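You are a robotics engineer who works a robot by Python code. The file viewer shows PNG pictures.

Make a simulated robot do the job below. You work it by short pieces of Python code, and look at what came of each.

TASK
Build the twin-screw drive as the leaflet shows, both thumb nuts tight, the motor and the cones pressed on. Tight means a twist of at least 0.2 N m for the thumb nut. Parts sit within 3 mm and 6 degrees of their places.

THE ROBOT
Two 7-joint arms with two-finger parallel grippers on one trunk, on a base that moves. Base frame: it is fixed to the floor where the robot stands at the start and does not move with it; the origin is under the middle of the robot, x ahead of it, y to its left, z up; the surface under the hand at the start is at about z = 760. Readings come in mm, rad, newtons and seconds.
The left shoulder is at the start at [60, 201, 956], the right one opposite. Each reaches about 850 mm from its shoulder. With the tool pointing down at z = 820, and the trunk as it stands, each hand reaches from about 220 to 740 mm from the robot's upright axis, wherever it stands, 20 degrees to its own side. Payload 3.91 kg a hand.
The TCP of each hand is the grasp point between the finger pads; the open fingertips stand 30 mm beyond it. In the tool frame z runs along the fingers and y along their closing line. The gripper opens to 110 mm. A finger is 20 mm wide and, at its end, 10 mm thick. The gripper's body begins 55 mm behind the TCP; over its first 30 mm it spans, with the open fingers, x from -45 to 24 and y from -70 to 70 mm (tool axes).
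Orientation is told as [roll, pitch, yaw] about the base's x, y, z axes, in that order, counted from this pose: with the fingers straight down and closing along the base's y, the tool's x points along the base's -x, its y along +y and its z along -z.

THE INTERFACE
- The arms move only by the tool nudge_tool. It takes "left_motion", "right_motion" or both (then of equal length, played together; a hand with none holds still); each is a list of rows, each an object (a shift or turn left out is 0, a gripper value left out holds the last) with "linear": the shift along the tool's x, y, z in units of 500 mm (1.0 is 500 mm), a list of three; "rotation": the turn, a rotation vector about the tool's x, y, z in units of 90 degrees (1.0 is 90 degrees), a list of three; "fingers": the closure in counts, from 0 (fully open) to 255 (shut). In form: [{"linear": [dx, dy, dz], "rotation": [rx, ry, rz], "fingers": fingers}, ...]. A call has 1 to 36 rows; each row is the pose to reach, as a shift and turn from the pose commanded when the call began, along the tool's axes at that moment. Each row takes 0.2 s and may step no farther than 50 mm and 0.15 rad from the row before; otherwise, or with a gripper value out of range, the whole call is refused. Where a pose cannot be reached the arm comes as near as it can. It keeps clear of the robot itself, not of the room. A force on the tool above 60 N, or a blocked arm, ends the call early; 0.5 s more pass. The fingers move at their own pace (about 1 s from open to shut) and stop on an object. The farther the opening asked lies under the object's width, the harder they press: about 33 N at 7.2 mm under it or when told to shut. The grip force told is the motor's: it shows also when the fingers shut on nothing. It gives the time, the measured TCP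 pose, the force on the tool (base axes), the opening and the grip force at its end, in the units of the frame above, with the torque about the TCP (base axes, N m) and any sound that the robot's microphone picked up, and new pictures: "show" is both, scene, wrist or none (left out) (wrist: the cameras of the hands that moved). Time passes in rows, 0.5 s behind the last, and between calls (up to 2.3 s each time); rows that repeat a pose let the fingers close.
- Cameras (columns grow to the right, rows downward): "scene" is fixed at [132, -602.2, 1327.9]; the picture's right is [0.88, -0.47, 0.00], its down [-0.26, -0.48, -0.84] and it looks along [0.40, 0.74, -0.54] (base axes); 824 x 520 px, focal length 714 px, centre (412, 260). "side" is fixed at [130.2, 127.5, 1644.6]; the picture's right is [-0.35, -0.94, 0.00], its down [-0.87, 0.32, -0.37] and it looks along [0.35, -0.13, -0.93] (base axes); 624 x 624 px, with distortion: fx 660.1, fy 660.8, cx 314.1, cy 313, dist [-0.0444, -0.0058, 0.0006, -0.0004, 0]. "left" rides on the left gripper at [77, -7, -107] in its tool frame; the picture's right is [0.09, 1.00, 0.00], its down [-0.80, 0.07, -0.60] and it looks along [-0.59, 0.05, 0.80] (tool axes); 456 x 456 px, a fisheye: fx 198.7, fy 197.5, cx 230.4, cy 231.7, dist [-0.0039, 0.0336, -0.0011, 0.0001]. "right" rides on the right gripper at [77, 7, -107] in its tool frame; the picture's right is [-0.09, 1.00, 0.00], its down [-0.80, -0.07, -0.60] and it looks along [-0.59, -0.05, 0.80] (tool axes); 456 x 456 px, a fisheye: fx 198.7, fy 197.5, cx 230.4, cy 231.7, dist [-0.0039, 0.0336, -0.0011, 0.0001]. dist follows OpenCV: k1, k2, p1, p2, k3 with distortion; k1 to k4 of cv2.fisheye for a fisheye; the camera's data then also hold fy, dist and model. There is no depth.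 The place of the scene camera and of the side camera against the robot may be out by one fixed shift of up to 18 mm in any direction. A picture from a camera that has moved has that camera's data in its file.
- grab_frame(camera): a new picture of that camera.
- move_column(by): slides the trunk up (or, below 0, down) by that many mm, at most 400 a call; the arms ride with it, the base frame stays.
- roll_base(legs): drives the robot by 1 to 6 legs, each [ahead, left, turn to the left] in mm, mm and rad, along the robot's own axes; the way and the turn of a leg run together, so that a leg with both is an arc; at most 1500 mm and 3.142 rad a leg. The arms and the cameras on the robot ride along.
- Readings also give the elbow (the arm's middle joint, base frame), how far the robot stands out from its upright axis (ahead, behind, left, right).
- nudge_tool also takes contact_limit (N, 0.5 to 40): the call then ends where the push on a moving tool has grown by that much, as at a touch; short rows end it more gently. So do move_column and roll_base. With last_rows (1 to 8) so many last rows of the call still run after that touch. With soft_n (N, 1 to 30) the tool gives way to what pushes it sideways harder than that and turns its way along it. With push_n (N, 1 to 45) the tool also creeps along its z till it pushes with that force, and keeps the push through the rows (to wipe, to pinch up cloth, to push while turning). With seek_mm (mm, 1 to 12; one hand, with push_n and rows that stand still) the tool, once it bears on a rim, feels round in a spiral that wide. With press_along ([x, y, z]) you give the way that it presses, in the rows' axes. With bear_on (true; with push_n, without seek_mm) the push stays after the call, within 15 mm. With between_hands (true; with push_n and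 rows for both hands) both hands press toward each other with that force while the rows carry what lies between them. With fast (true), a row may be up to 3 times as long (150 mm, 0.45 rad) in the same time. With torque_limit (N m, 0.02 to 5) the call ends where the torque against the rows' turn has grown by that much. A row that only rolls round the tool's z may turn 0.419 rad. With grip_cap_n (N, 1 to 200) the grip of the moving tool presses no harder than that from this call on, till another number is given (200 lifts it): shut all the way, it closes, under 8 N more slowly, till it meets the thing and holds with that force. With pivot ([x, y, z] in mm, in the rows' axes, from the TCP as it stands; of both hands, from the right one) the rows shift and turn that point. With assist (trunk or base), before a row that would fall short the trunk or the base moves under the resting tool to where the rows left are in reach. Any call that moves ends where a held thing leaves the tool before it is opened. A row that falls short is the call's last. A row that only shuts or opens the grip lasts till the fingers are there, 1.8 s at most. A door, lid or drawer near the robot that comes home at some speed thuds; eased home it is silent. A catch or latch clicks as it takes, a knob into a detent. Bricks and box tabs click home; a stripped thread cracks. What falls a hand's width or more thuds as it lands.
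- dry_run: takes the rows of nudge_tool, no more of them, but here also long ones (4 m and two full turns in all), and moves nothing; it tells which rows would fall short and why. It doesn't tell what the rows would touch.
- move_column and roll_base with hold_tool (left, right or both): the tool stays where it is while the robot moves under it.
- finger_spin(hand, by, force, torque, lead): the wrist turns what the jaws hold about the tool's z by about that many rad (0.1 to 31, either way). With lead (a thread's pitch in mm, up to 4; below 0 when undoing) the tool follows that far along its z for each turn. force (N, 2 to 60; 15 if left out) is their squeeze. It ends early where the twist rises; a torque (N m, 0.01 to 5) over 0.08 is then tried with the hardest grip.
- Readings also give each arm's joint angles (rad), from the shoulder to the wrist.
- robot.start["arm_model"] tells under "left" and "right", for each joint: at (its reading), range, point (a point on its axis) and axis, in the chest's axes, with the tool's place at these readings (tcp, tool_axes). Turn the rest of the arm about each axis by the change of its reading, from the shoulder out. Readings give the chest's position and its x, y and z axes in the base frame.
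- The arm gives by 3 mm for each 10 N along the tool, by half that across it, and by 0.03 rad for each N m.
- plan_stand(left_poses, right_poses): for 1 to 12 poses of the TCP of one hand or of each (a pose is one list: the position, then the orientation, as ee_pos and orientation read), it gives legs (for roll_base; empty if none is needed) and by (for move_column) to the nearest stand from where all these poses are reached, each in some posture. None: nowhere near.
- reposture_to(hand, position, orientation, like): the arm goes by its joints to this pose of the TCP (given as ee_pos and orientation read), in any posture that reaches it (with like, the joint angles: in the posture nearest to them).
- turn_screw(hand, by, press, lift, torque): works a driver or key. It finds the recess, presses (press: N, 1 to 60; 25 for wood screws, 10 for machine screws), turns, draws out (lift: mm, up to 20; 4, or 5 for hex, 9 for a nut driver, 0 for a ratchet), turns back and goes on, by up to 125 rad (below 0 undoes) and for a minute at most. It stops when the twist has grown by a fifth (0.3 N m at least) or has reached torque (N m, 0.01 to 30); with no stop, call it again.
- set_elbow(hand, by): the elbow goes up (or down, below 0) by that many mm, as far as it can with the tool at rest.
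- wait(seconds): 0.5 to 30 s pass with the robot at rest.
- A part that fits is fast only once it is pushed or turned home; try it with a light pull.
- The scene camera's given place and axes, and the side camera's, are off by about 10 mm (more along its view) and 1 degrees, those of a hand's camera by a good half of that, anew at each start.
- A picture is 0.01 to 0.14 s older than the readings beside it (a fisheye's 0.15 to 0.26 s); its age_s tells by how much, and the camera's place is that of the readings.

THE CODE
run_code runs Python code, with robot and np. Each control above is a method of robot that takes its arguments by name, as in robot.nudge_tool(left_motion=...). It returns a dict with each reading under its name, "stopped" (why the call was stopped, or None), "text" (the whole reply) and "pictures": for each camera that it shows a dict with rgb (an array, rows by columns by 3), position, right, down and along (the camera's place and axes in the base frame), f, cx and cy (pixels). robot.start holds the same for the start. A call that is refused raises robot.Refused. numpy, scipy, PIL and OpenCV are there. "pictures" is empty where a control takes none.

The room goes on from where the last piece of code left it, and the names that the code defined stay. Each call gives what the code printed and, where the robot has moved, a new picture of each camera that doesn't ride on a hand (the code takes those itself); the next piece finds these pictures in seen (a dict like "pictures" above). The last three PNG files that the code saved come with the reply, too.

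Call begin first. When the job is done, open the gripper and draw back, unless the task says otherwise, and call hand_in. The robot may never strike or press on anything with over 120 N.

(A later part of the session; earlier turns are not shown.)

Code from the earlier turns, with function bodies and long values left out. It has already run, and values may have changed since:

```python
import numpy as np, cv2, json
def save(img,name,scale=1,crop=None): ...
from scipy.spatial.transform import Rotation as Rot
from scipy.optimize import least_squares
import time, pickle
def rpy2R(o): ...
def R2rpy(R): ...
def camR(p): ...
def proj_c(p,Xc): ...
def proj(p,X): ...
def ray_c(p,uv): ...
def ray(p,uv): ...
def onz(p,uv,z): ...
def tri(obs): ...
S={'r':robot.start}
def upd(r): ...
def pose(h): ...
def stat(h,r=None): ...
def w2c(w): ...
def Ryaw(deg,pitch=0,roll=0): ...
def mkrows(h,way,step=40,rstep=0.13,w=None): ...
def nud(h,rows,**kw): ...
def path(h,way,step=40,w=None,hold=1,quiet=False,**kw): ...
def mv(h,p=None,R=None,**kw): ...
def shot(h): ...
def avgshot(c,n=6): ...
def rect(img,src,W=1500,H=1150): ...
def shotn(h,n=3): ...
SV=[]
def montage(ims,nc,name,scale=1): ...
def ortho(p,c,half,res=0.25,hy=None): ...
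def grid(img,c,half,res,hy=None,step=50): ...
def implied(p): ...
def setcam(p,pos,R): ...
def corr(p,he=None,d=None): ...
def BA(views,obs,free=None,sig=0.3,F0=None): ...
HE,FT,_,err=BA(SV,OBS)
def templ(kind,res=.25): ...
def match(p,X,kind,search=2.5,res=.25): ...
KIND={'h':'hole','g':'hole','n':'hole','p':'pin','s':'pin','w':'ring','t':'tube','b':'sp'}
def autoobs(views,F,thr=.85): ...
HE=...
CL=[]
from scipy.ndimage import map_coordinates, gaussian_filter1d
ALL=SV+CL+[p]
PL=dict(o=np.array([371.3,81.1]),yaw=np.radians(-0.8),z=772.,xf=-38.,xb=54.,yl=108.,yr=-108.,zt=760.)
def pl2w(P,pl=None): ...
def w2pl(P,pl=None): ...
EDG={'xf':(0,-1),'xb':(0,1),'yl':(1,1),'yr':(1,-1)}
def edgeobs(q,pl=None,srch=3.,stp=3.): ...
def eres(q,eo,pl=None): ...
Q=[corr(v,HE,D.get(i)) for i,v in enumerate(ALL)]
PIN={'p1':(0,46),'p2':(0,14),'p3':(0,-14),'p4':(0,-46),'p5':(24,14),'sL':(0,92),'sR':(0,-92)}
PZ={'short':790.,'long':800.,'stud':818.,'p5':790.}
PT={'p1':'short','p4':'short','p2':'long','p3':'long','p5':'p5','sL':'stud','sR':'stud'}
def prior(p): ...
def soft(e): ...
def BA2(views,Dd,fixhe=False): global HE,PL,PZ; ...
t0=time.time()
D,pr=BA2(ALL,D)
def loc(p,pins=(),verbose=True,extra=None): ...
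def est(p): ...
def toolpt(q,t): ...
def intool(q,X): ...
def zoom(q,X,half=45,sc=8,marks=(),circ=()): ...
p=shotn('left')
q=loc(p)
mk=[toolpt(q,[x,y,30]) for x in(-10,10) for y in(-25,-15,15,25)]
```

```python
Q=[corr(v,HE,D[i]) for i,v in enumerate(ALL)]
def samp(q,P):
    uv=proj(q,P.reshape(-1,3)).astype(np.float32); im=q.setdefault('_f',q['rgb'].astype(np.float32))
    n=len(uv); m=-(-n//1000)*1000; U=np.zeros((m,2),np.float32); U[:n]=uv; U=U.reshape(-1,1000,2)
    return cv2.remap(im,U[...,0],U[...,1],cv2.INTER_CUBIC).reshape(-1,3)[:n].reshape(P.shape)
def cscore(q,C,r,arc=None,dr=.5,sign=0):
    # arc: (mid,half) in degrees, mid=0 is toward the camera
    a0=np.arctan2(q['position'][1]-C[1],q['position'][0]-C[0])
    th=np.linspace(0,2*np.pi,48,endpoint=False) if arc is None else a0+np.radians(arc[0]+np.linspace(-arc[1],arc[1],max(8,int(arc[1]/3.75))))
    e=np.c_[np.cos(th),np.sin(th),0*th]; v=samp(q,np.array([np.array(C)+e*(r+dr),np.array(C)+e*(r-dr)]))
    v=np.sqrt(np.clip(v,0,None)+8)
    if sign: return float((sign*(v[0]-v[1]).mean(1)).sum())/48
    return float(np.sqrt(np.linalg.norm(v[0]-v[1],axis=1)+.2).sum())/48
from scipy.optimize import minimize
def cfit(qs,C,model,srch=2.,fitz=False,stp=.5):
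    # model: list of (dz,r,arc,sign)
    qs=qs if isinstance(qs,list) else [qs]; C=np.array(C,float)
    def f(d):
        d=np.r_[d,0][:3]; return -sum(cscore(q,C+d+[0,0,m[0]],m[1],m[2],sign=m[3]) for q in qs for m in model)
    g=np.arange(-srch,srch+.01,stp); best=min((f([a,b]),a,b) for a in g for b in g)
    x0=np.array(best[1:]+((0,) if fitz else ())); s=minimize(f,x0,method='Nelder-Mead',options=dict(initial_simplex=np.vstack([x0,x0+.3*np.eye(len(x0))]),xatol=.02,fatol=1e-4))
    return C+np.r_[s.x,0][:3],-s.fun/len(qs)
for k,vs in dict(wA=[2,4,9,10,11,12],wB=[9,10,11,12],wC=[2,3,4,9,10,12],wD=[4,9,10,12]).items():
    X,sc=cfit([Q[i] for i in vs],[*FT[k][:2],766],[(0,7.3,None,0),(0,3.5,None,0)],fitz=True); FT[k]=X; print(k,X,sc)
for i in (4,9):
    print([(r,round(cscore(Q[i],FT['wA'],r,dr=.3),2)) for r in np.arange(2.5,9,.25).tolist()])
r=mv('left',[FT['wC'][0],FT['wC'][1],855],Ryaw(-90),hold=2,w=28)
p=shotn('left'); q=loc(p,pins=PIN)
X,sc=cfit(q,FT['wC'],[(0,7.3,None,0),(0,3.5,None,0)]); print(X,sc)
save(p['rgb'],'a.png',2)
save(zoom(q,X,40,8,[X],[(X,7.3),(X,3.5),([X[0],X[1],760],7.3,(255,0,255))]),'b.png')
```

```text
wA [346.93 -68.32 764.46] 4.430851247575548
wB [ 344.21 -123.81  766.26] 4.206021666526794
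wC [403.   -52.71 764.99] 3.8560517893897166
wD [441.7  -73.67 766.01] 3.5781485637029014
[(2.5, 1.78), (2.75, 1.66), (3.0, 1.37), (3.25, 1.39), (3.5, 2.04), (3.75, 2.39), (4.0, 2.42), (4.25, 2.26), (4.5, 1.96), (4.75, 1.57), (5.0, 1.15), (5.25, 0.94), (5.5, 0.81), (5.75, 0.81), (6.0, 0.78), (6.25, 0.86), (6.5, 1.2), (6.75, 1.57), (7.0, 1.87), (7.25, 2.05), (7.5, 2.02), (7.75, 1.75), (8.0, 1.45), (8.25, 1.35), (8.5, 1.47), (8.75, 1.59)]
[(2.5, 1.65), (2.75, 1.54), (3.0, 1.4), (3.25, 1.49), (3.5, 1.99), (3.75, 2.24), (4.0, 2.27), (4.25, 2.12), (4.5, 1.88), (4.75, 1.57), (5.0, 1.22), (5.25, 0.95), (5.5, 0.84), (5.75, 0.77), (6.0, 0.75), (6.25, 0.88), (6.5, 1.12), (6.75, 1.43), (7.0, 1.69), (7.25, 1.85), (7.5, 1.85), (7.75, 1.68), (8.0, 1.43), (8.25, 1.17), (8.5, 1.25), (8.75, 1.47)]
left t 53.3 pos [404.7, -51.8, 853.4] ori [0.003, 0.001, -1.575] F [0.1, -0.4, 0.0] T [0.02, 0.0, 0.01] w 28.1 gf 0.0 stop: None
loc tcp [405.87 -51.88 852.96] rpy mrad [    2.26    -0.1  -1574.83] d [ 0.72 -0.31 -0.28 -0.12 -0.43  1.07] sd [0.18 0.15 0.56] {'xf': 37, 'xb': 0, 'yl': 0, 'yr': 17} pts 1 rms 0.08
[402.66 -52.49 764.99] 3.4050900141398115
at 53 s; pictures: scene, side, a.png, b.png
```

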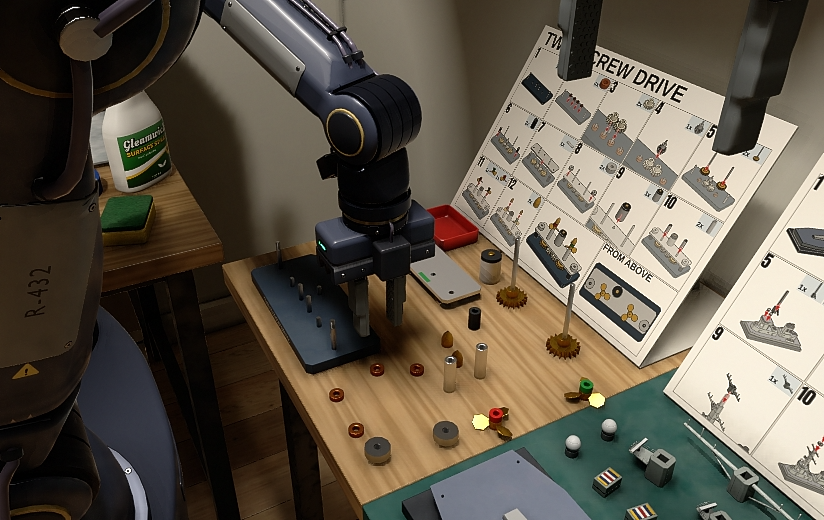

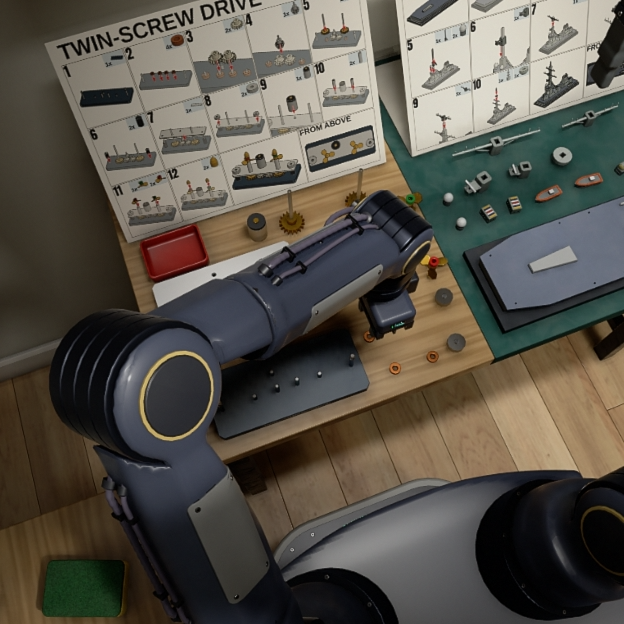

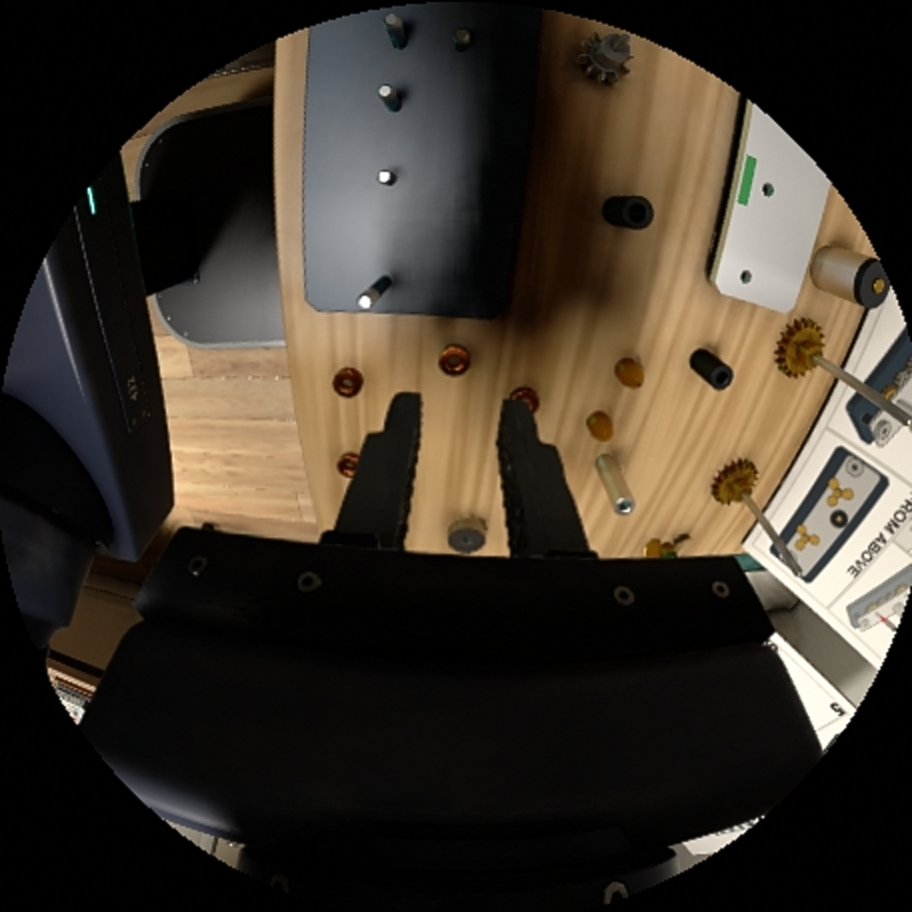

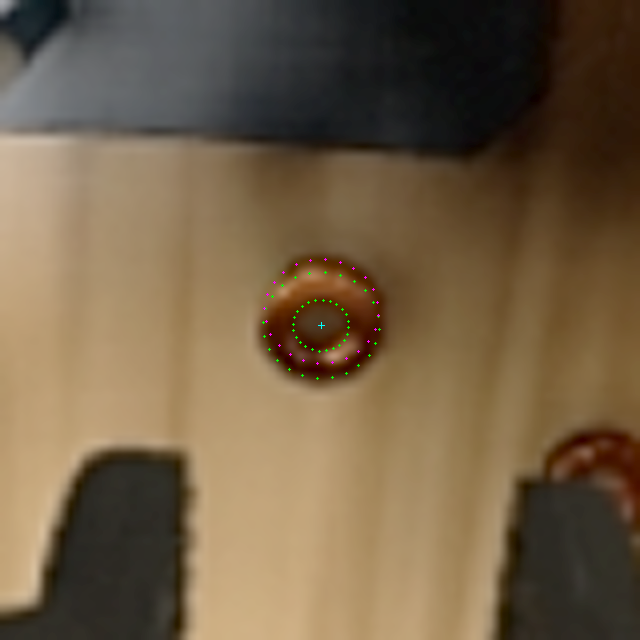

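```python
H='left'
def rrows(d,dR=None,n=1,w=None,Ra=None,d0=(0,0,0)):
    Ra=pose(H)[1] if Ra is None else Ra; rv=np.zeros(3) if dR is None else Ra.T@np.array(dR,float); rows=[]
    for i in range(1,n+1):
        row={'linear':(Ra.T@(np.array(d0)+(np.array(d,float)-d0)*i/n)/500).tolist(),'rotation':(rv*i/n/(np.pi/2)).tolist()}
        if w is not None: row['fingers']=w2c(w)
        rows.append(row)
    return rows
def rel(d,dR=None,step=30,w=None,hold=2,quiet=False,**kw):
    n=int(max(1,np.ceil(np.linalg.norm(d)/step),0 if dR is None else np.ceil(np.linalg.norm(dR)/.13)))
    rows=rrows(d,dR,n,w); r=nud(H,rows+[rows[-1]]*hold,**kw)
    if not quiet or r['stopped']: stat(H)
    return r
def goto(q,P,R=None,**kw):
    dR=None if R is None else Rot.from_matrix(R@q['iR'].T).as_rotvec()
    return rel(np.array(P)-q['ip'],dR,**kw)
def grip(w,**kw):
    r=nud(H,[{'fingers':w2c(w)}],**kw); stat(H); return r
def mf(t=.6):
    r=upd(robot.wait(seconds=t)); return np.array(r.get(H+'_mean force',r[H+'_contact_force']))
goto(q,[X[0],X[1],800],Ryaw(-90),step=15,contact_limit=4)
p=shotn('left'); q=loc(p,pins=PIN)
X,sc=cfit(q,X,[(0,7.9,(180,90),0),(-5,7.9,(0,90),0)]); print(X,sc)
a=zoom(q,X,40,8,[X],[(X,7.9),([X[0],X[1],760],7.9,(255,0,255))])
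r=goto(q,[X[0],X[1],786],Ryaw(-90),step=.7,contact_limit=3,hold=0); print(r['text'][:300])
print(mf())
p=shotn('left'); q=loc(p,pins=PIN)
X,sc=cfit(q,X,[(0,7.9,(180,90),0),(-5,7.9,(0,90),0)]); print(X,sc,intool(q,X))
b=zoom(q,X,40,8,[X],[(X,7.9),([X[0],X[1],760],7.9,(255,0,255))])
montage([a,b],2,'b.png')
```

```text
left t 56.0 pos [401.2, -53.1, 801.5] ori [0.003, 0.001, -1.575] F [0.4, -0.2, 0.1] T [0.0, 0.01, 0.0] w 28.1 gf 0.1 stop: None
loc tcp [401.8  -52.82 800.97] rpy mrad [    2.42     0.73 -1572.13] d [-0.2  -0.32  0.22  0.14  0.07  2.84] sd [0.33 0.26 0.6 ] {'xf': 28, 'xb': 0, 'yl': 0, 'yr': 6} pts 0 rms 0.04
[402.83 -52.85 764.99] 1.579396645228068
left t 60.5 pos [403.1, -53.2, 789.8] ori [0.001, 0.0, -1.573] F [-0.3, 0.6, -0.1] T [-0.01, 0.01, 0.01] w 28.1 gf 0.1 stop: stopped in row 20 (left hand): the force on the tool changed by as much as was asked; the commanded pose now lies on the row's line, as far along as the tool got
time_s: 60.5
left_ee_pos: [403.1, -53.2, 789.8]
left_orientation: [0.001, 0.0, -1.573]
left_contact_force: [-0.3, 0.6, -0.1]
left_torque: [-0.01, 0.01, 0.01]
left_width: 28.1
left_finger_force: 0.1
left_joint angles: [-0.353, 0.922, 0.394, 1.712, -0.764, 0.937, -0.356]
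left_elbow: [313.7, 188.2, 118
[ 0.92 -0.43  0.64]
loc tcp [402.52 -52.82 789.32] rpy mrad [    2.15    -0.95 -1572.23] d [ 0.17 -0.15 -0.04  0.13 -0.03  1.78] sd [0.36 0.29 0.58] {'xf': 25, 'xb': 0, 'yl': 0, 'yr': 5} pts 0 rms 0.07
[402.83 -53.1  764.99] 1.416287581125895 [-0.25  0.26 24.33]
at 61 s; pictures: scene, side, b.png
```

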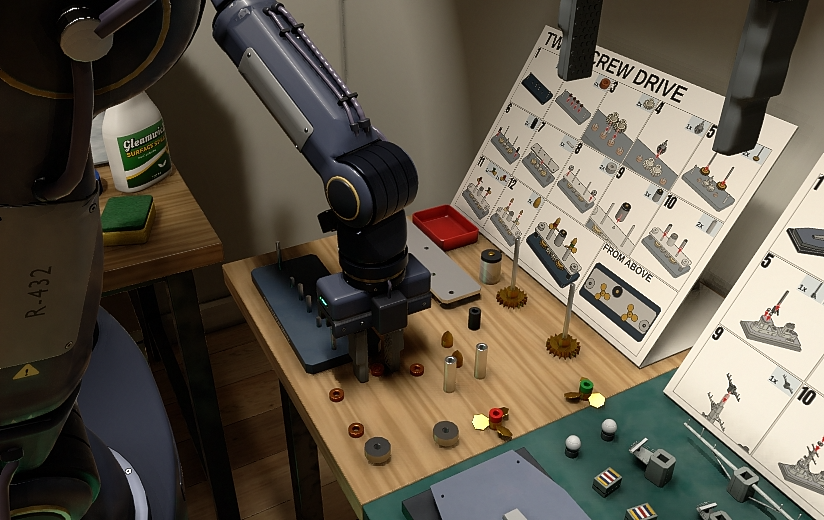

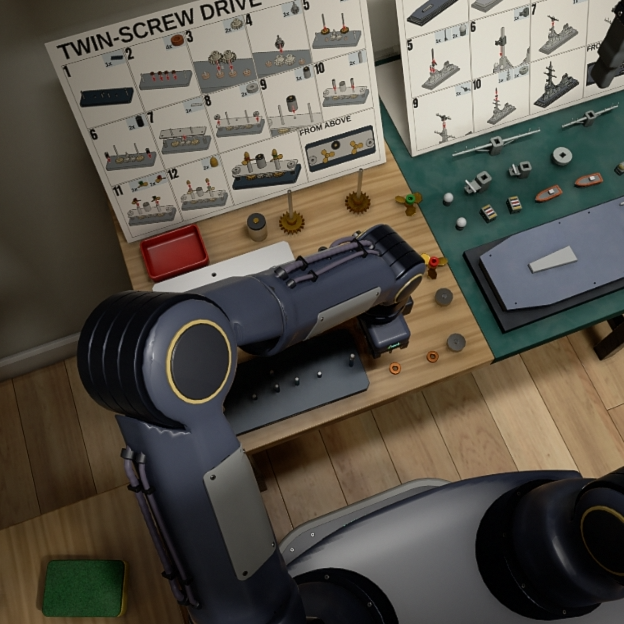

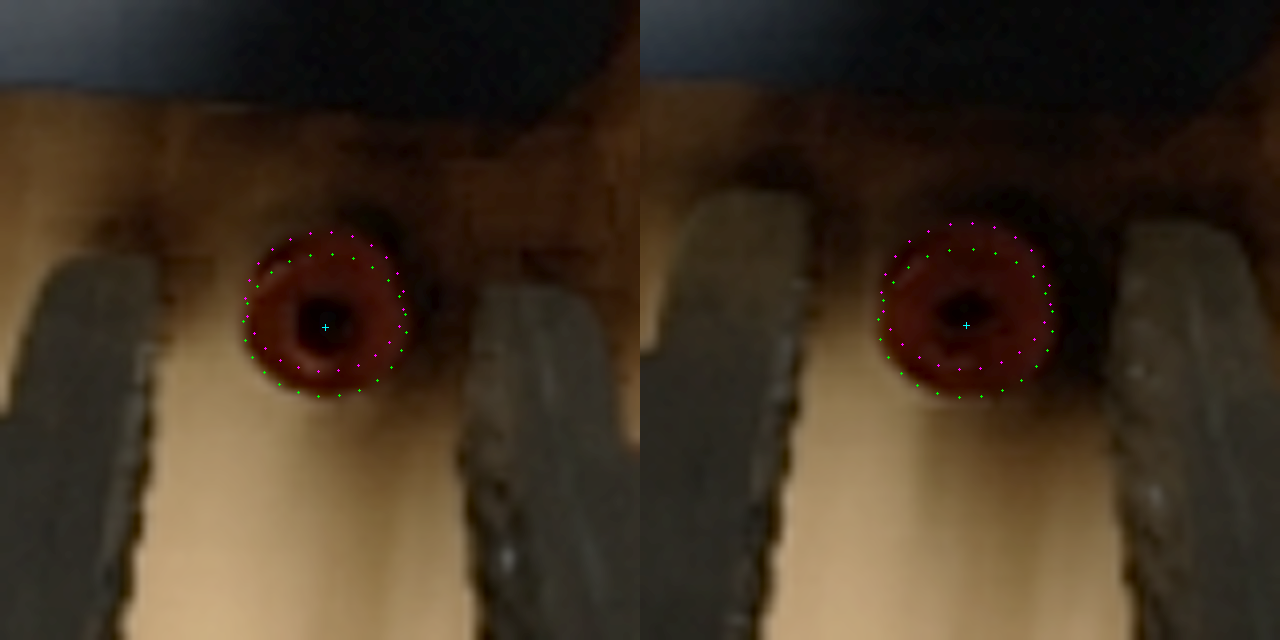

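```python
rel([0,0,.4],hold=0)
r=grip(0,grip_cap_n=20)
p=shotn('left'); q=loc(p,pins=PIN); a=zoom(q,X,40,8,[X],[(X,7.9),([X[0],X[1],760],7.9,(255,0,255))])
rel([0,0,15],step=8,hold=0); rel([0,0,55],hold=0)
T=pl2w([*PIN['p4'],790])[0]
mv(H,[T[0],T[1],860],Ryaw(-90),hold=0)
mv(H,[T[0],T[1],827],Ryaw(-90),hold=2,step=12)
p=shotn('left'); q=loc(p,pins=PIN)
W=toolpt(q,[0,0,24.6])
W,sc=cfit(q,W,[(0,7.9,(180,60),0),(-5,7.9,(0,60),0),(0,3.8,None,0)]); print(W,intool(q,W),T)
b=zoom(q,W,40,8,[W,T],[(W,7.9),(W,3.8),(W-[0,0,5],7.9,(255,0,255))])
montage([a,b],2,'b.png'); save(p['rgb'],'a.png',2)
```

```text
left t 61.6 pos [402.1, -52.9, 790.1] ori [0.001, 0.0, -1.573] F [-0.6, -0.1, -0.1] T [-0.01, 0.01, -0.03] w 28.0 gf 0.1 stop: None
left t 62.9 pos [402.0, -53.4, 790.0] ori [-0.002, 0.003, -1.567] F [-1.0, 0.2, -0.2] T [-0.03, 0.02, 0.03] w 15.0 gf 19.6 stop: None
loc tcp [402.57 -52.82 790.38] rpy mrad [   -1.99     2.21 -1566.45] d [ 0.39 -0.14 -0.17  0.08 -0.07  1.16] sd [0.35 0.28 0.58] {'xf': 26, 'xb': 0, 'yl': 0, 'yr': 5} pts 0 rms 0.06
left t 63.7 pos [402.1, -53.5, 805.1] ori [-0.003, 0.001, -1.567] F [0.0, 0.4, -0.1] T [0.0, 0.01, 0.01] w 14.9 gf 19.2 stop: None
left t 64.4 pos [401.5, -52.4, 858.6] ori [-0.002, 0.003, -1.57] F [-0.8, 0.1, 0.4] T [-0.01, -0.02, -0.02] w 14.9 gf 19.5 stop: None
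left t 65.5 pos [368.9, 34.4, 860.2] ori [0.0, -0.002, -1.568] F [1.0, -0.6, -1.0] T [0.04, 0.01, 0.0] w 14.9 gf 19.6 stop: None
left t 66.6 pos [370.4, 35.7, 827.9] ori [0.002, -0.003, -1.567] F [-0.1, 0.0, 1.2] T [0.02, 0.01, 0.02] w 14.9 gf 19.5 stop: None
loc tcp [372.47  36.65 827.81] rpy mrad [    1.01    -4.32 -1565.65] d [ 1.78  0.12 -1.19 -0.27 -0.34  2.25] sd [0.06 0.24 0.13] {'xf': 65, 'xb': 36, 'yl': 0, 'yr': 6} pts 0 rms 0.10
[371.89  36.49 803.21] [-0.05 -0.6  24.6 ] [370.33  35.04 790.  ]
at 67 s; pictures: scene, side, b.png, a.png
```

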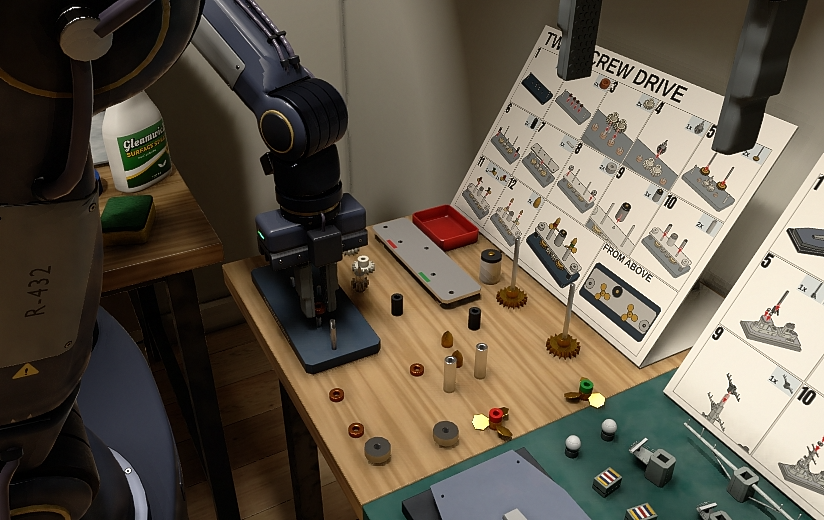

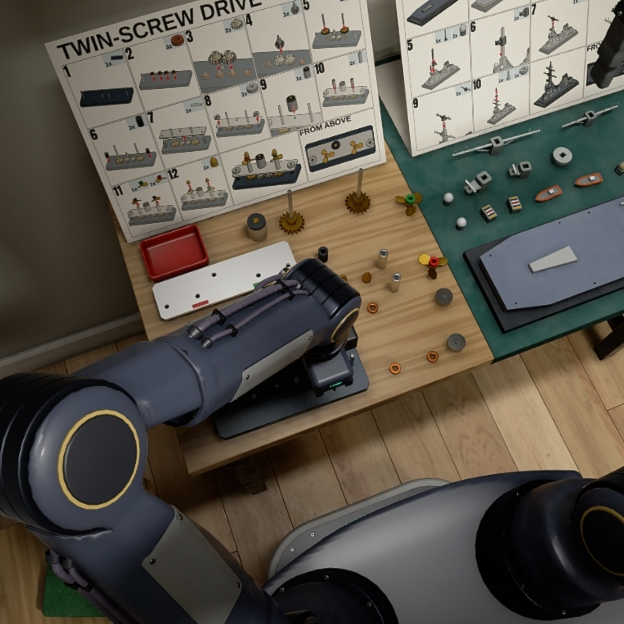

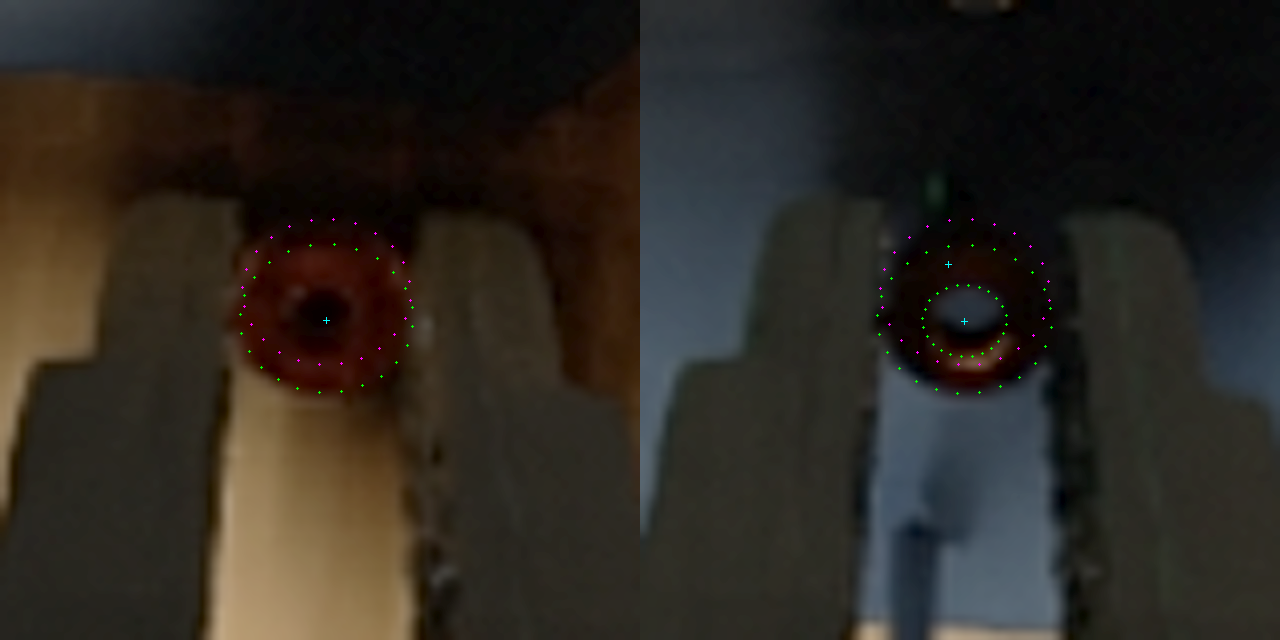

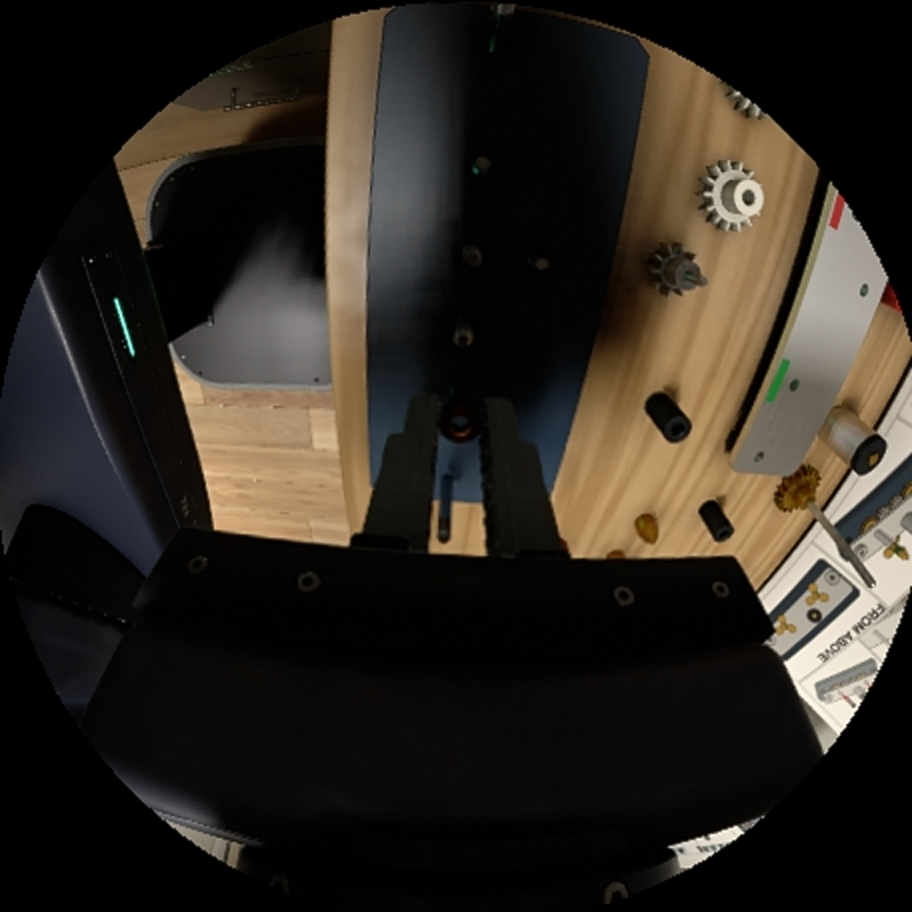

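```python
AUX=['h1','h2','h3','h4','h5','g1','g2','b1','b2']
def look(aux=None,verbose=True):
    p=shotn(H,2); return loc(p,pins=list(PIN)+(AUX if aux is None else aux),verbose=verbose)
def servo(t,T,R,tol=.25,n=4,aux=None):
    # bring tool point t to world point T
    for it in range(n+1):
        q=look(aux,verbose=False); e=np.array(T)-toolpt(q,t); er=Rot.from_matrix(R@q['iR'].T).as_rotvec()
        print(' servo err',e,'rot mrad',er*1e3,'sd',q['sd'])
        if (np.hypot(*e[:2])<tol and abs(e[2])<1) or it==n: break
        userot=np.linalg.norm(er)>.008
        P=np.array(T)-(R if userot else q['iR'])@np.array(t)
        rel(P-q['ip'],er if userot else None,step=10,hold=2,quiet=True)
    return q
q=look()
tW=np.array([-0.05,-0.55,30.2])
q=servo(tW,T+[0,0,2.5],Ryaw(-90))
W=toolpt(q,tW-[0,0,5.4]); 
save(zoom(q,W,70,6,[pl2w([*PIN[k],PZ[PT[k]]])[0] for k in PIN],[(W,7.9),(W,3.8)]),'b.png')
```

```text
loc tcp [372.51  36.16 827.64] rpy mrad [   -0.35    -3.8  -1566.21] d [ 1.82 -0.37 -1.36  0.24  1.03  1.69] sd [0.05 0.11 0.11] {'xf': 65, 'xb': 36, 'yl': 0, 'yr': 6} pts 5 rms 0.14
 servo err [-1.62 -0.96 -4.94] rot mrad [ 3.79 -0.36 -4.55] sd [0.05 0.11 0.11]
 servo err [-0.62  0.18 -0.62] rot mrad [ 2.66  0.77 -4.27] sd [0.05 0.11 0.11]
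 servo err [ 0.35 -0.35  0.55] rot mrad [ 3.28  0.5  -4.23] sd [0.05 0.12 0.11]
 servo err [ 0.05 -0.14  0.41] rot mrad [ 3.55  0.4  -4.61] sd [0.05 0.11 0.1 ]
at 69 s; pictures: scene, side, b.png
```

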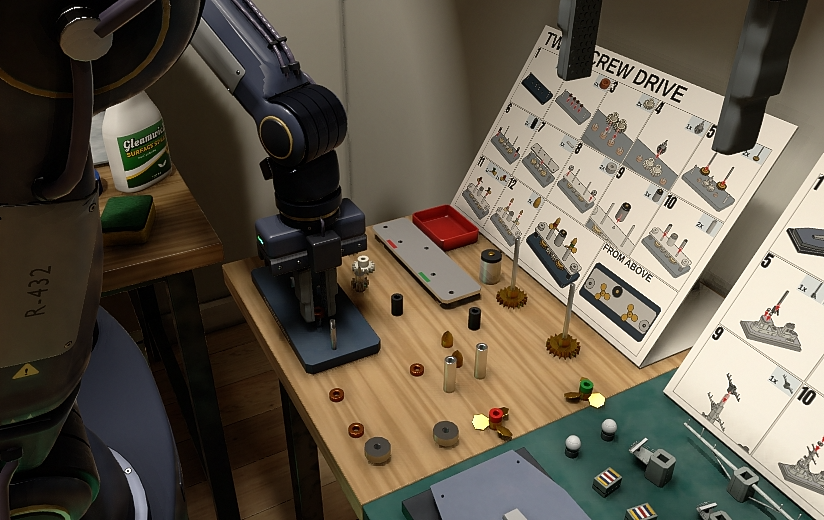

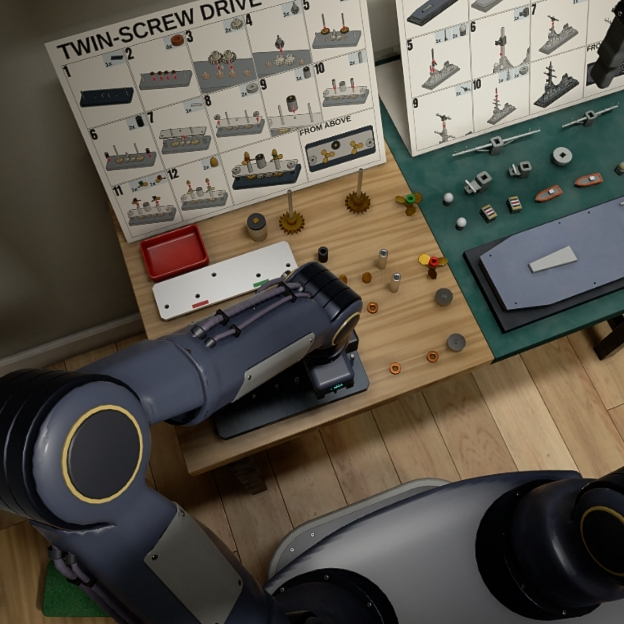

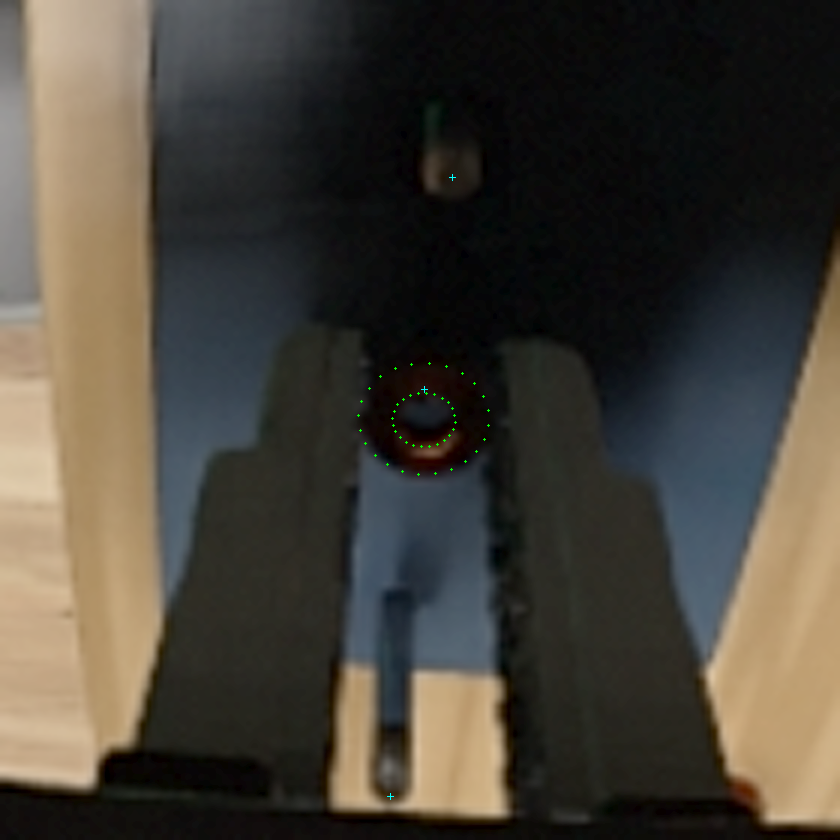

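```python
def down(dz,step=1.,lim=4,t=None,aux=None,**kw):
    r=rel([0,0,-dz],step=step,contact_limit=lim,hold=1,quiet=True,**kw) ; F=mf(); q=look(aux,verbose=False)
    print(' ->tcp',q['ip'],'F',F,'T',S['r'][H+'_torque'],'w',S['r'][H+'_width'], '' if t is None else 'pt(plate) %s'%w2pl(toolpt(q,t))[0])
    return r,q
r,q=down(7,.7,t=tW)
if not r['stopped']: r,q=down(11,.8,t=tW)
W=toolpt(q,tW-[0,0,5.4]); 
save(zoom(q,W,50,8,[],[(W,7.9),(W,3.8)]),'b.png')
```

```text
->tcp [370.2   34.63 815.4 ] F [-0.22 -0.08 -0.45] T [0.0, 0.0, -0.01] w 14.9 pt(plate) [ -0.64 -46.56 785.2 ]
left t 75.7 pos [370.1, 34.7, 806.3] ori [0.002, -0.003, -1.567] F [0.9, 0.1, -0.6] T [0.01, 0.0, 0.02] w 14.9 gf 19.0 stop: stopped in row 15 (left hand): the force on the tool changed by as much as was asked; the commanded pose now lies on the row's line, as far along as the tool got
 ->tcp [370.58  34.67 805.67] F [-0.05  0.11  0.61] T [0.01, 0.02, -0.02] w 14.9 pt(plate) [ -0.23 -46.52 775.47]
at 76 s; pictures: scene, side, b.png
```

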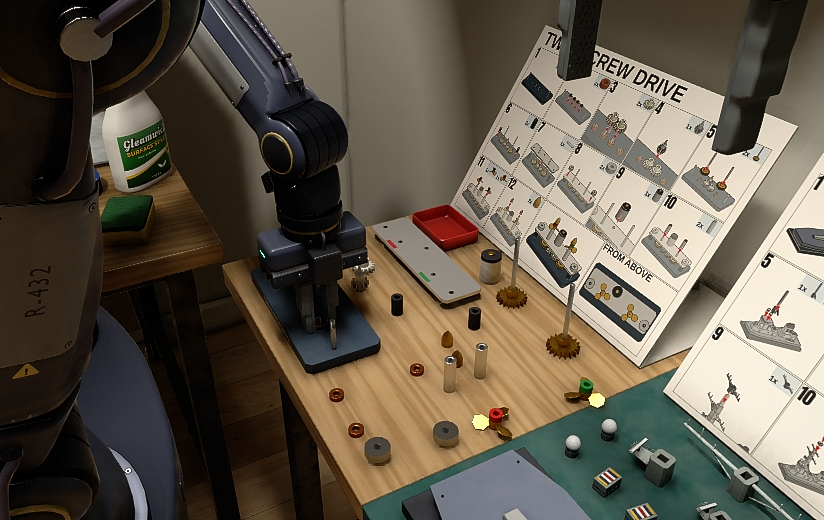

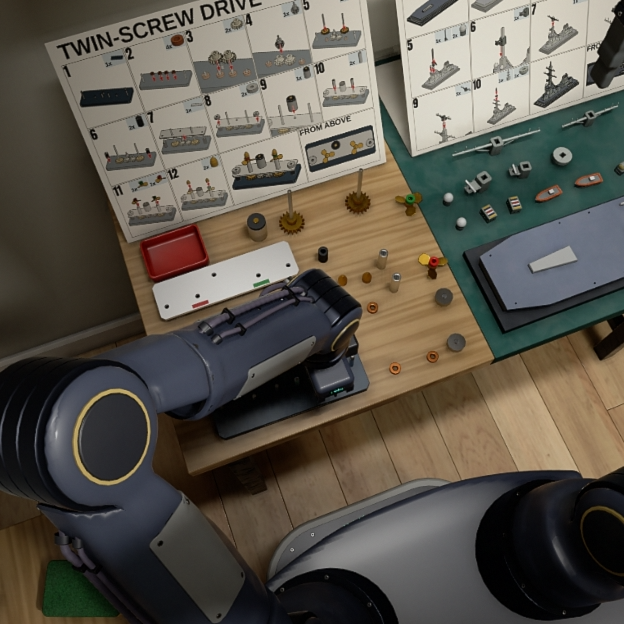

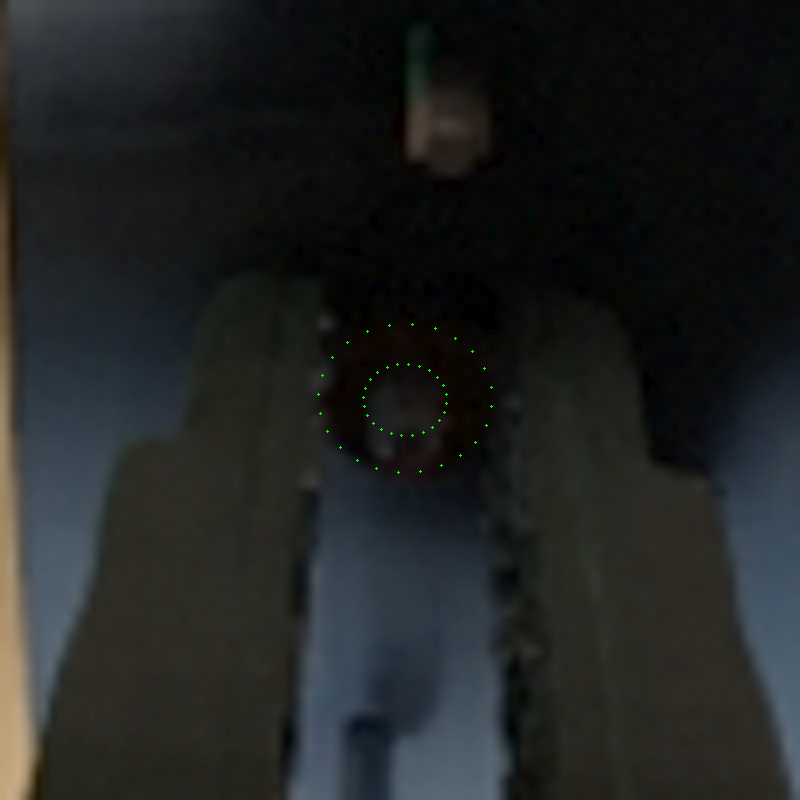

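```python
def release(w,up=45):
    grip(w); rel([0,0,12],step=4,hold=0,quiet=True,contact_limit=6); rel([0,0,up-12],hold=0,quiet=True)
def travel(P,R,z=875,w=None,hold=2):
    p0,Ra=pose(H); way=[]
    if p0[2]<z-3: way.append(([p0[0],p0[1],z],Ra,30))
    way.append(([P[0],P[1],max(z,P[2])],R,45))
    rows=mkrows(H,way,w=None)
    if len(rows)>34:
        path(H,way[:-1],hold=0,quiet=True) if len(way)>1 else None
        way=way[-1:]
    path(H,way,hold=0,quiet=True,w=w)
    return mv(H,P,R,step=15,hold=hold)
WM=[(0,7.9,(180,80),0),(-5.4,7.9,(0,80),0),(0,3.8,None,0)]
def pick_washer(k,yaw):
    X=np.array([*FT[k][:2],765.2]); R=Ryaw(yaw)
    travel([X[0],X[1],845],R,w=28)
    q=look(); X1,sc=cfit(q,X,WM); print('seen',X1,X1-X,sc); a=zoom(q,X1,30,7,[X1],[(X1,7.9)])
    assert np.linalg.norm(X1-X)<2
    r=goto(q,[X1[0],X1[1],797],R,step=15,contact_limit=4); assert not r['stopped']
    q=look(); X2,sc=cfit(q,X1,WM); print('seen',X2,intool(q,X2),sc)
    r=goto(q,[X2[0],X2[1],787],R,step=.7,contact_limit=3,hold=0); assert r['stopped']
    rel([0,0,.4],hold=0,quiet=True); r=grip(0,grip_cap_n=20)
    assert 14<r['left_width']<16.5
    rel([0,0,15],step=8,hold=0,quiet=True); rel([0,0,45],hold=1)
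    q=est(shotn(H)); W,sc=cfit(q,toolpt(q,[0,-.5,24.8]),WM); t=intool(q,W); print('in tool',t,sc)
    b=zoom(q,W,30,7,[W],[(W,7.9),(W,3.8),(W-[0,0,5.4],7.9,(255,0,255))]); montage([a,b],2,'b.png')
    return np.array([t[0],t[1],30.2])
release(21)
tW=pick_washer('wD',-90)
```

```text
left t 77.3 pos [370.0, 34.7, 806.2] ori [0.0, -0.003, -1.567] F [0.6, -1.0, 0.7] T [0.0, 0.03, -0.03] w 21.0 gf 0.1 stop: None
left t 81.7 pos [442.8, -74.1, 843.7] ori [-0.003, -0.002, -1.577] F [0.5, 0.4, 0.0] T [-0.02, 0.0, -0.01] w 28.0 gf 0.2 stop: None
loc tcp [444.02 -74.18 843.01] rpy mrad [   -2.39    -1.51 -1575.09] d [ 0.77 -0.38  0.02  0.16 -0.38  2.23] sd [0.13 0.07 0.15] {'xf': 23, 'xb': 0, 'yl': 0, 'yr': 25} pts 3 rms 0.06
seen [442.29 -73.52 765.2 ] [0.59 0.15 0.  ] 2.9547008275985718
left t 84.2 pos [442.2, -75.0, 795.9] ori [0.006, -0.002, -1.569] F [0.5, 1.4, -0.7] T [0.0, 0.0, -0.01] w 28.0 gf 0.1 stop: None
loc tcp [442.53 -73.82 796.6 ] rpy mrad [    4.14    -2.87 -1568.63] d [ 0.13  0.35  0.3  -0.17  0.3   0.06] sd [0.12 0.06 0.12] {'xf': 12, 'xb': 0, 'yl': 0, 'yr': 25} pts 2 rms 0.05
seen [442.36 -74.01 765.2 ] [-0.1 -0.3 31.4] 2.6187167167663574
left t 87.1 pos [441.1, -75.0, 790.1] ori [0.007, 0.006, -1.568] F [-0.7, 0.1, 0.4] T [-0.01, 0.0, -0.02] w 28.0 gf 0.1 stop: stopped in row 12 (left hand): the force on the tool changed by as much as was asked; the commanded pose now lies on the row's line, as far along as the tool got
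left t 88.9 pos [441.7, -74.6, 791.1] ori [0.001, 0.005, -1.569] F [0.2, 0.1, -0.3] T [0.0, -0.04, 0.0] w 14.8 gf 19.5 stop: None
left t 90.6 pos [442.6, -74.4, 850.6] ori [0.0, 0.001, -1.568] F [0.5, 0.0, 0.7] T [-0.05, 0.01, 0.0] w 14.8 gf 19.8 stop: None
in tool [ 0.84 -0.27 24.8 ] 4.281509717305501
at 91 s; pictures: scene, side, b.png
```

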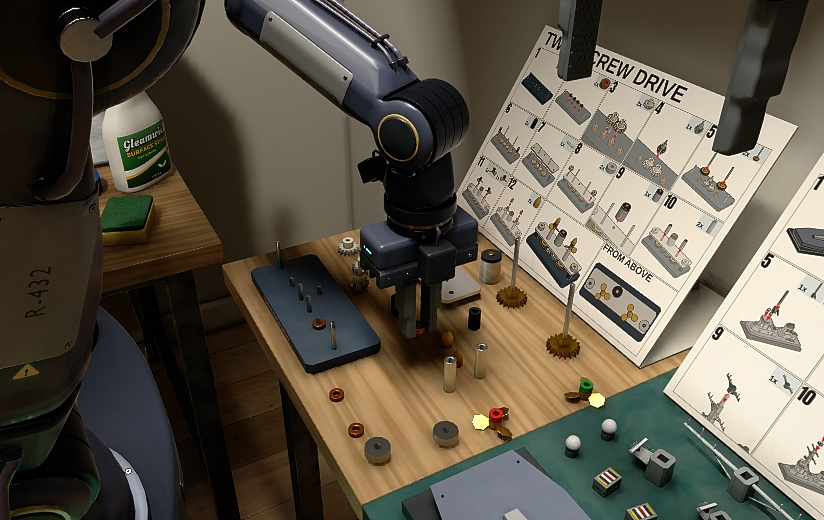

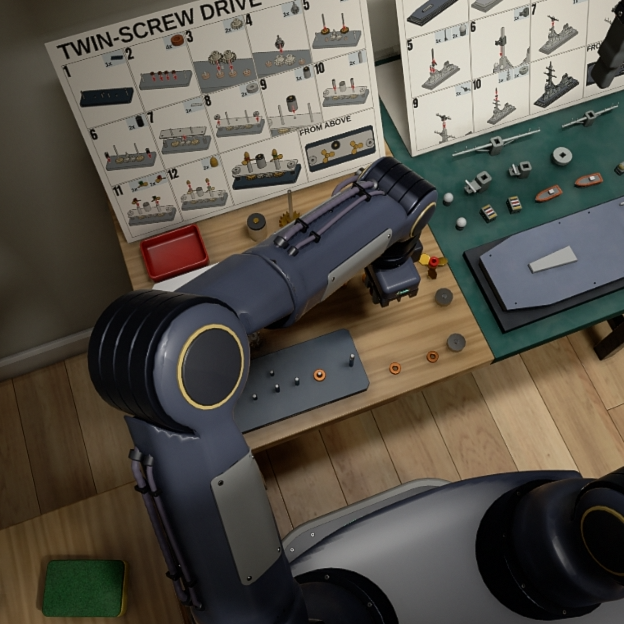

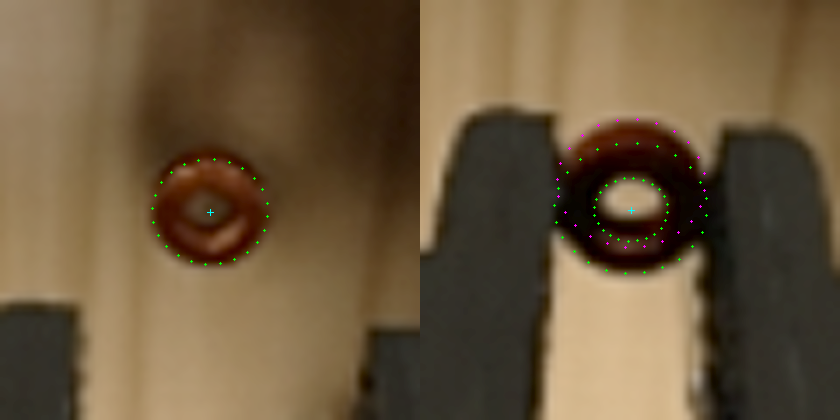

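```python
def insert(t,pin,R,ztop,zseat,lim=4,aux=None,zt=875,gap=2.5,first=7):
    T=pl2w([*PIN[pin],ztop])[0]
    travel(T+[0,0,9]-R@t,R,z=zt)
    q=servo(t,T+[0,0,gap],R,aux=aux)
    r,q=down(first,.7,lim,t=t,aux=aux)
    while not r['stopped'] and toolpt(q,t)[2]>zseat-1.5:
        rem=toolpt(q,t)[2]-zseat
        e=(T-toolpt(q,t))*[1,1,0]
        if rem>9:
            r=rel(e*.7+[0,0,-min(rem-4,20)],step=1.5,contact_limit=lim,hold=1,quiet=True); q=look(aux,verbose=False); print(' ..',w2pl(toolpt(q,t))[0],S['r'][H+'_contact_force'])
        else: r,q=down(rem+2,.7,lim,t=t,aux=aux)
    z=toolpt(q,t)[2]; print('ended at',z,'seat',zseat); return abs(z-zseat)<1.5,q
ok,q=insert(tW,'p3',Ryaw(-90),799.5,775.7)
if ok:
    release(21); tW=pick_washer('wA',-90)
```

```text
left t 93.0 pos [371.7, 64.4, 838.5] ori [0.002, 0.003, -1.578] F [0.4, -0.1, 0.2] T [-0.01, -0.04, 0.01] w 14.8 gf 19.9 stop: None
 servo err [-1.55  1.41 -6.97] rot mrad [-3.15  2.23  8.2 ] sd [0.06 0.11 0.11]
 servo err [ 0.87 -0.13 -0.24] rot mrad [-3.29 -1.67 -3.57] sd [0.06 0.12 0.1 ]
 servo err [0.05 0.25 0.11] rot mrad [-3.31 -0.38 -3.1 ] sd [0.06 0.12 0.1 ]
 servo err [0.02 0.26 0.07] rot mrad [-3.24 -0.23 -3.  ] sd [0.06 0.12 0.1 ]
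 servo err [0.02 0.24 0.07] rot mrad [-3.22 -0.26 -2.92] sd [0.06 0.12 0.1 ]
left t 98.7 pos [370.8, 66.0, 827.8] ori [0.0, 0.002, -1.568] F [-1.5, -0.7, -0.6] T [0.01, 0.02, -0.01] w 14.8 gf 19.6 stop: stopped in row 11 (left hand): the force on the tool changed by as much as was asked; the commanded pose now lies on the row's line, as far along as the tool got
 ->tcp [371.2   66.21 826.4 ] F [-0.64 -0.8  -0.28] T [0.0, 0.01, 0.02] w 14.8 pt(plate) [  0.13 -13.88 796.21]
ended at 796.2066420942928 seat 775.7
at 99 s; pictures: scene, side
```

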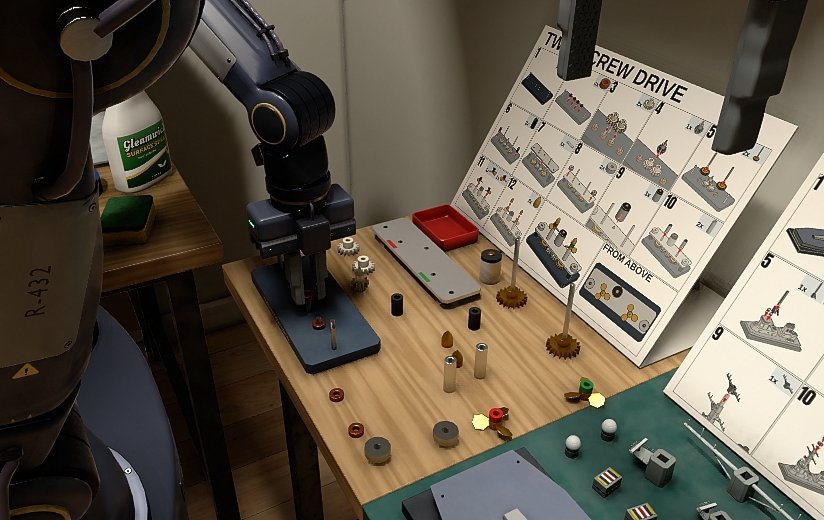

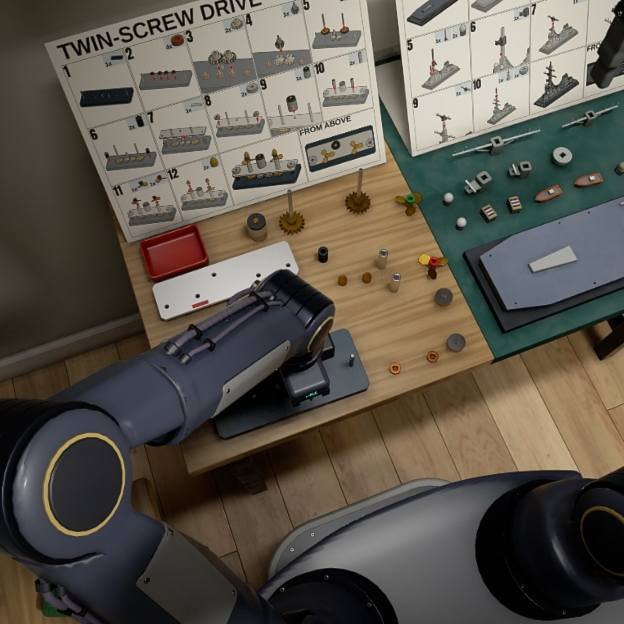

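```python
def slide(t,zseat,lim=5,aux=None,tries=6,k=.3,stp=1.2):
    q=look(aux,verbose=False); F=mf(); stuck=0
    for i in range(tries):
        z=toolpt(q,t)[2]; rem=z-zseat
        dxy=np.clip(F[:2]*k,-.6,.6)
        dz=min(rem-3,20) if rem>7 else rem+2
        r=rel([dxy[0],dxy[1],-dz],step=stp if rem>7 else .7,contact_limit=lim,hold=1,quiet=True) ; F=mf(); q=look(aux,verbose=False); z1=toolpt(q,t)[2]
        print(' ..',w2pl(toolpt(q,t))[0],'F',F,'stopped' if r['stopped'] else '')
        if r['stopped'] and z1-zseat<1.2: return True,q
        if z1<zseat-1.5: return False,q
        if r['stopped'] and z-z1<.5:
            stuck+=1
            if stuck>=2: return False,q
    return False,q
_stat=stat
def stat(h,r=None):
    r=r or S['r']
    print(h[0],r['time_s'],r[h+'_ee_pos'],r[h+'_orientation'],'F',r[h+'_contact_force'],'T',r[h+'_torque'],'w',r[h+'_width'],'gf',r[h+'_finger_force'],(r['stopped'] or '').split(';')[0], *[l for l in r['text'].split('\n') if 'sound' in l.lower() or 'heard' in l.lower()])
ok,q=slide(tW,775.7); print(ok)
if ok:
    release(21); tW=pick_washer('wA',-90)
```

```text
.. [ -0.34 -14.01 778.63] F [0.3  0.07 0.06] 
l 105.5 [370.5, 66.7, 807.2] [0.002, 0.002, -1.568] F [-0.2, -0.3, -0.1] T [-0.03, -0.02, 0.0] w 14.8 gf 19.6 stopped in row 6 (left hand): the force on the tool changed by as much as was asked
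 .. [ -0.07 -14.19 775.75] F [0.11 0.16 0.84] stopped
True
l 107.4 [370.3, 66.8, 807.1] [0.0, 0.004, -1.568] F [-0.3, -1.2, 0.2] T [0.02, 0.0, -0.01] w 23.1 gf 0.1 
l 112.0 [348.7, -69.0, 845.4] [-0.002, -0.004, -1.575] F [0.3, 0.1, -0.1] T [-0.01, -0.01, -0.01] w 28.0 gf 0.0 
loc tcp [348.98 -68.5  847.13] rpy mrad [   -4.22    -3.27 -1575.33] d [-0.4  -0.11  1.72  0.38  0.62  0.7 ] sd [0.14 0.24 0.21] {'xf': 29, 'xb': 32, 'yl': 0, 'yr': 0} pts 3 rms 0.07
seen [346.94 -68.36 765.2 ] [ 0.01 -0.04  0.  ] 2.706987698872884
l 114.6 [346.4, -68.7, 797.4] [-0.001, 0.006, -1.568] F [0.6, 0.4, 1.0] T [0.02, 0.03, -0.02] w 28.0 gf 0.0 
loc tcp [346.65 -68.04 796.98] rpy mrad [   -0.96     5.27 -1566.7 ] d [ 0.16  0.15  0.21 -0.12  0.03  2.79] sd [0.28 0.26 0.34] {'xf': 0, 'xb': 23, 'yl': 0, 'yr': 2} pts 1 rms 0.05
seen [347.06 -68.53 765.2 ] [-0.66  0.44 31.77] 2.208402434984843
l 118.1 [345.8, -69.2, 789.2] [-0.002, 0.0, -1.574] F [-0.4, 0.7, 0.4] T [-0.02, 0.01, 0.0] w 28.0 gf 0.2 stopped in row 15 (left hand): the force on the tool changed by as much as was asked
l 120.2 [346.0, -69.0, 790.7] [0.006, -0.002, -1.573] F [0.2, -0.1, 1.2] T [-0.04, -0.01, 0.01] w 14.9 gf 18.8 
l 122.1 [347.3, -69.1, 851.0] [0.006, -0.002, -1.573] F [0.4, 0.4, -0.1] T [-0.03, 0.01, 0.0] w 14.9 gf 19.7 
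in tool [ 0.44 -0.31 24.8 ] 3.6420373916625977
at 122 s; pictures: scene, side, b.png
```

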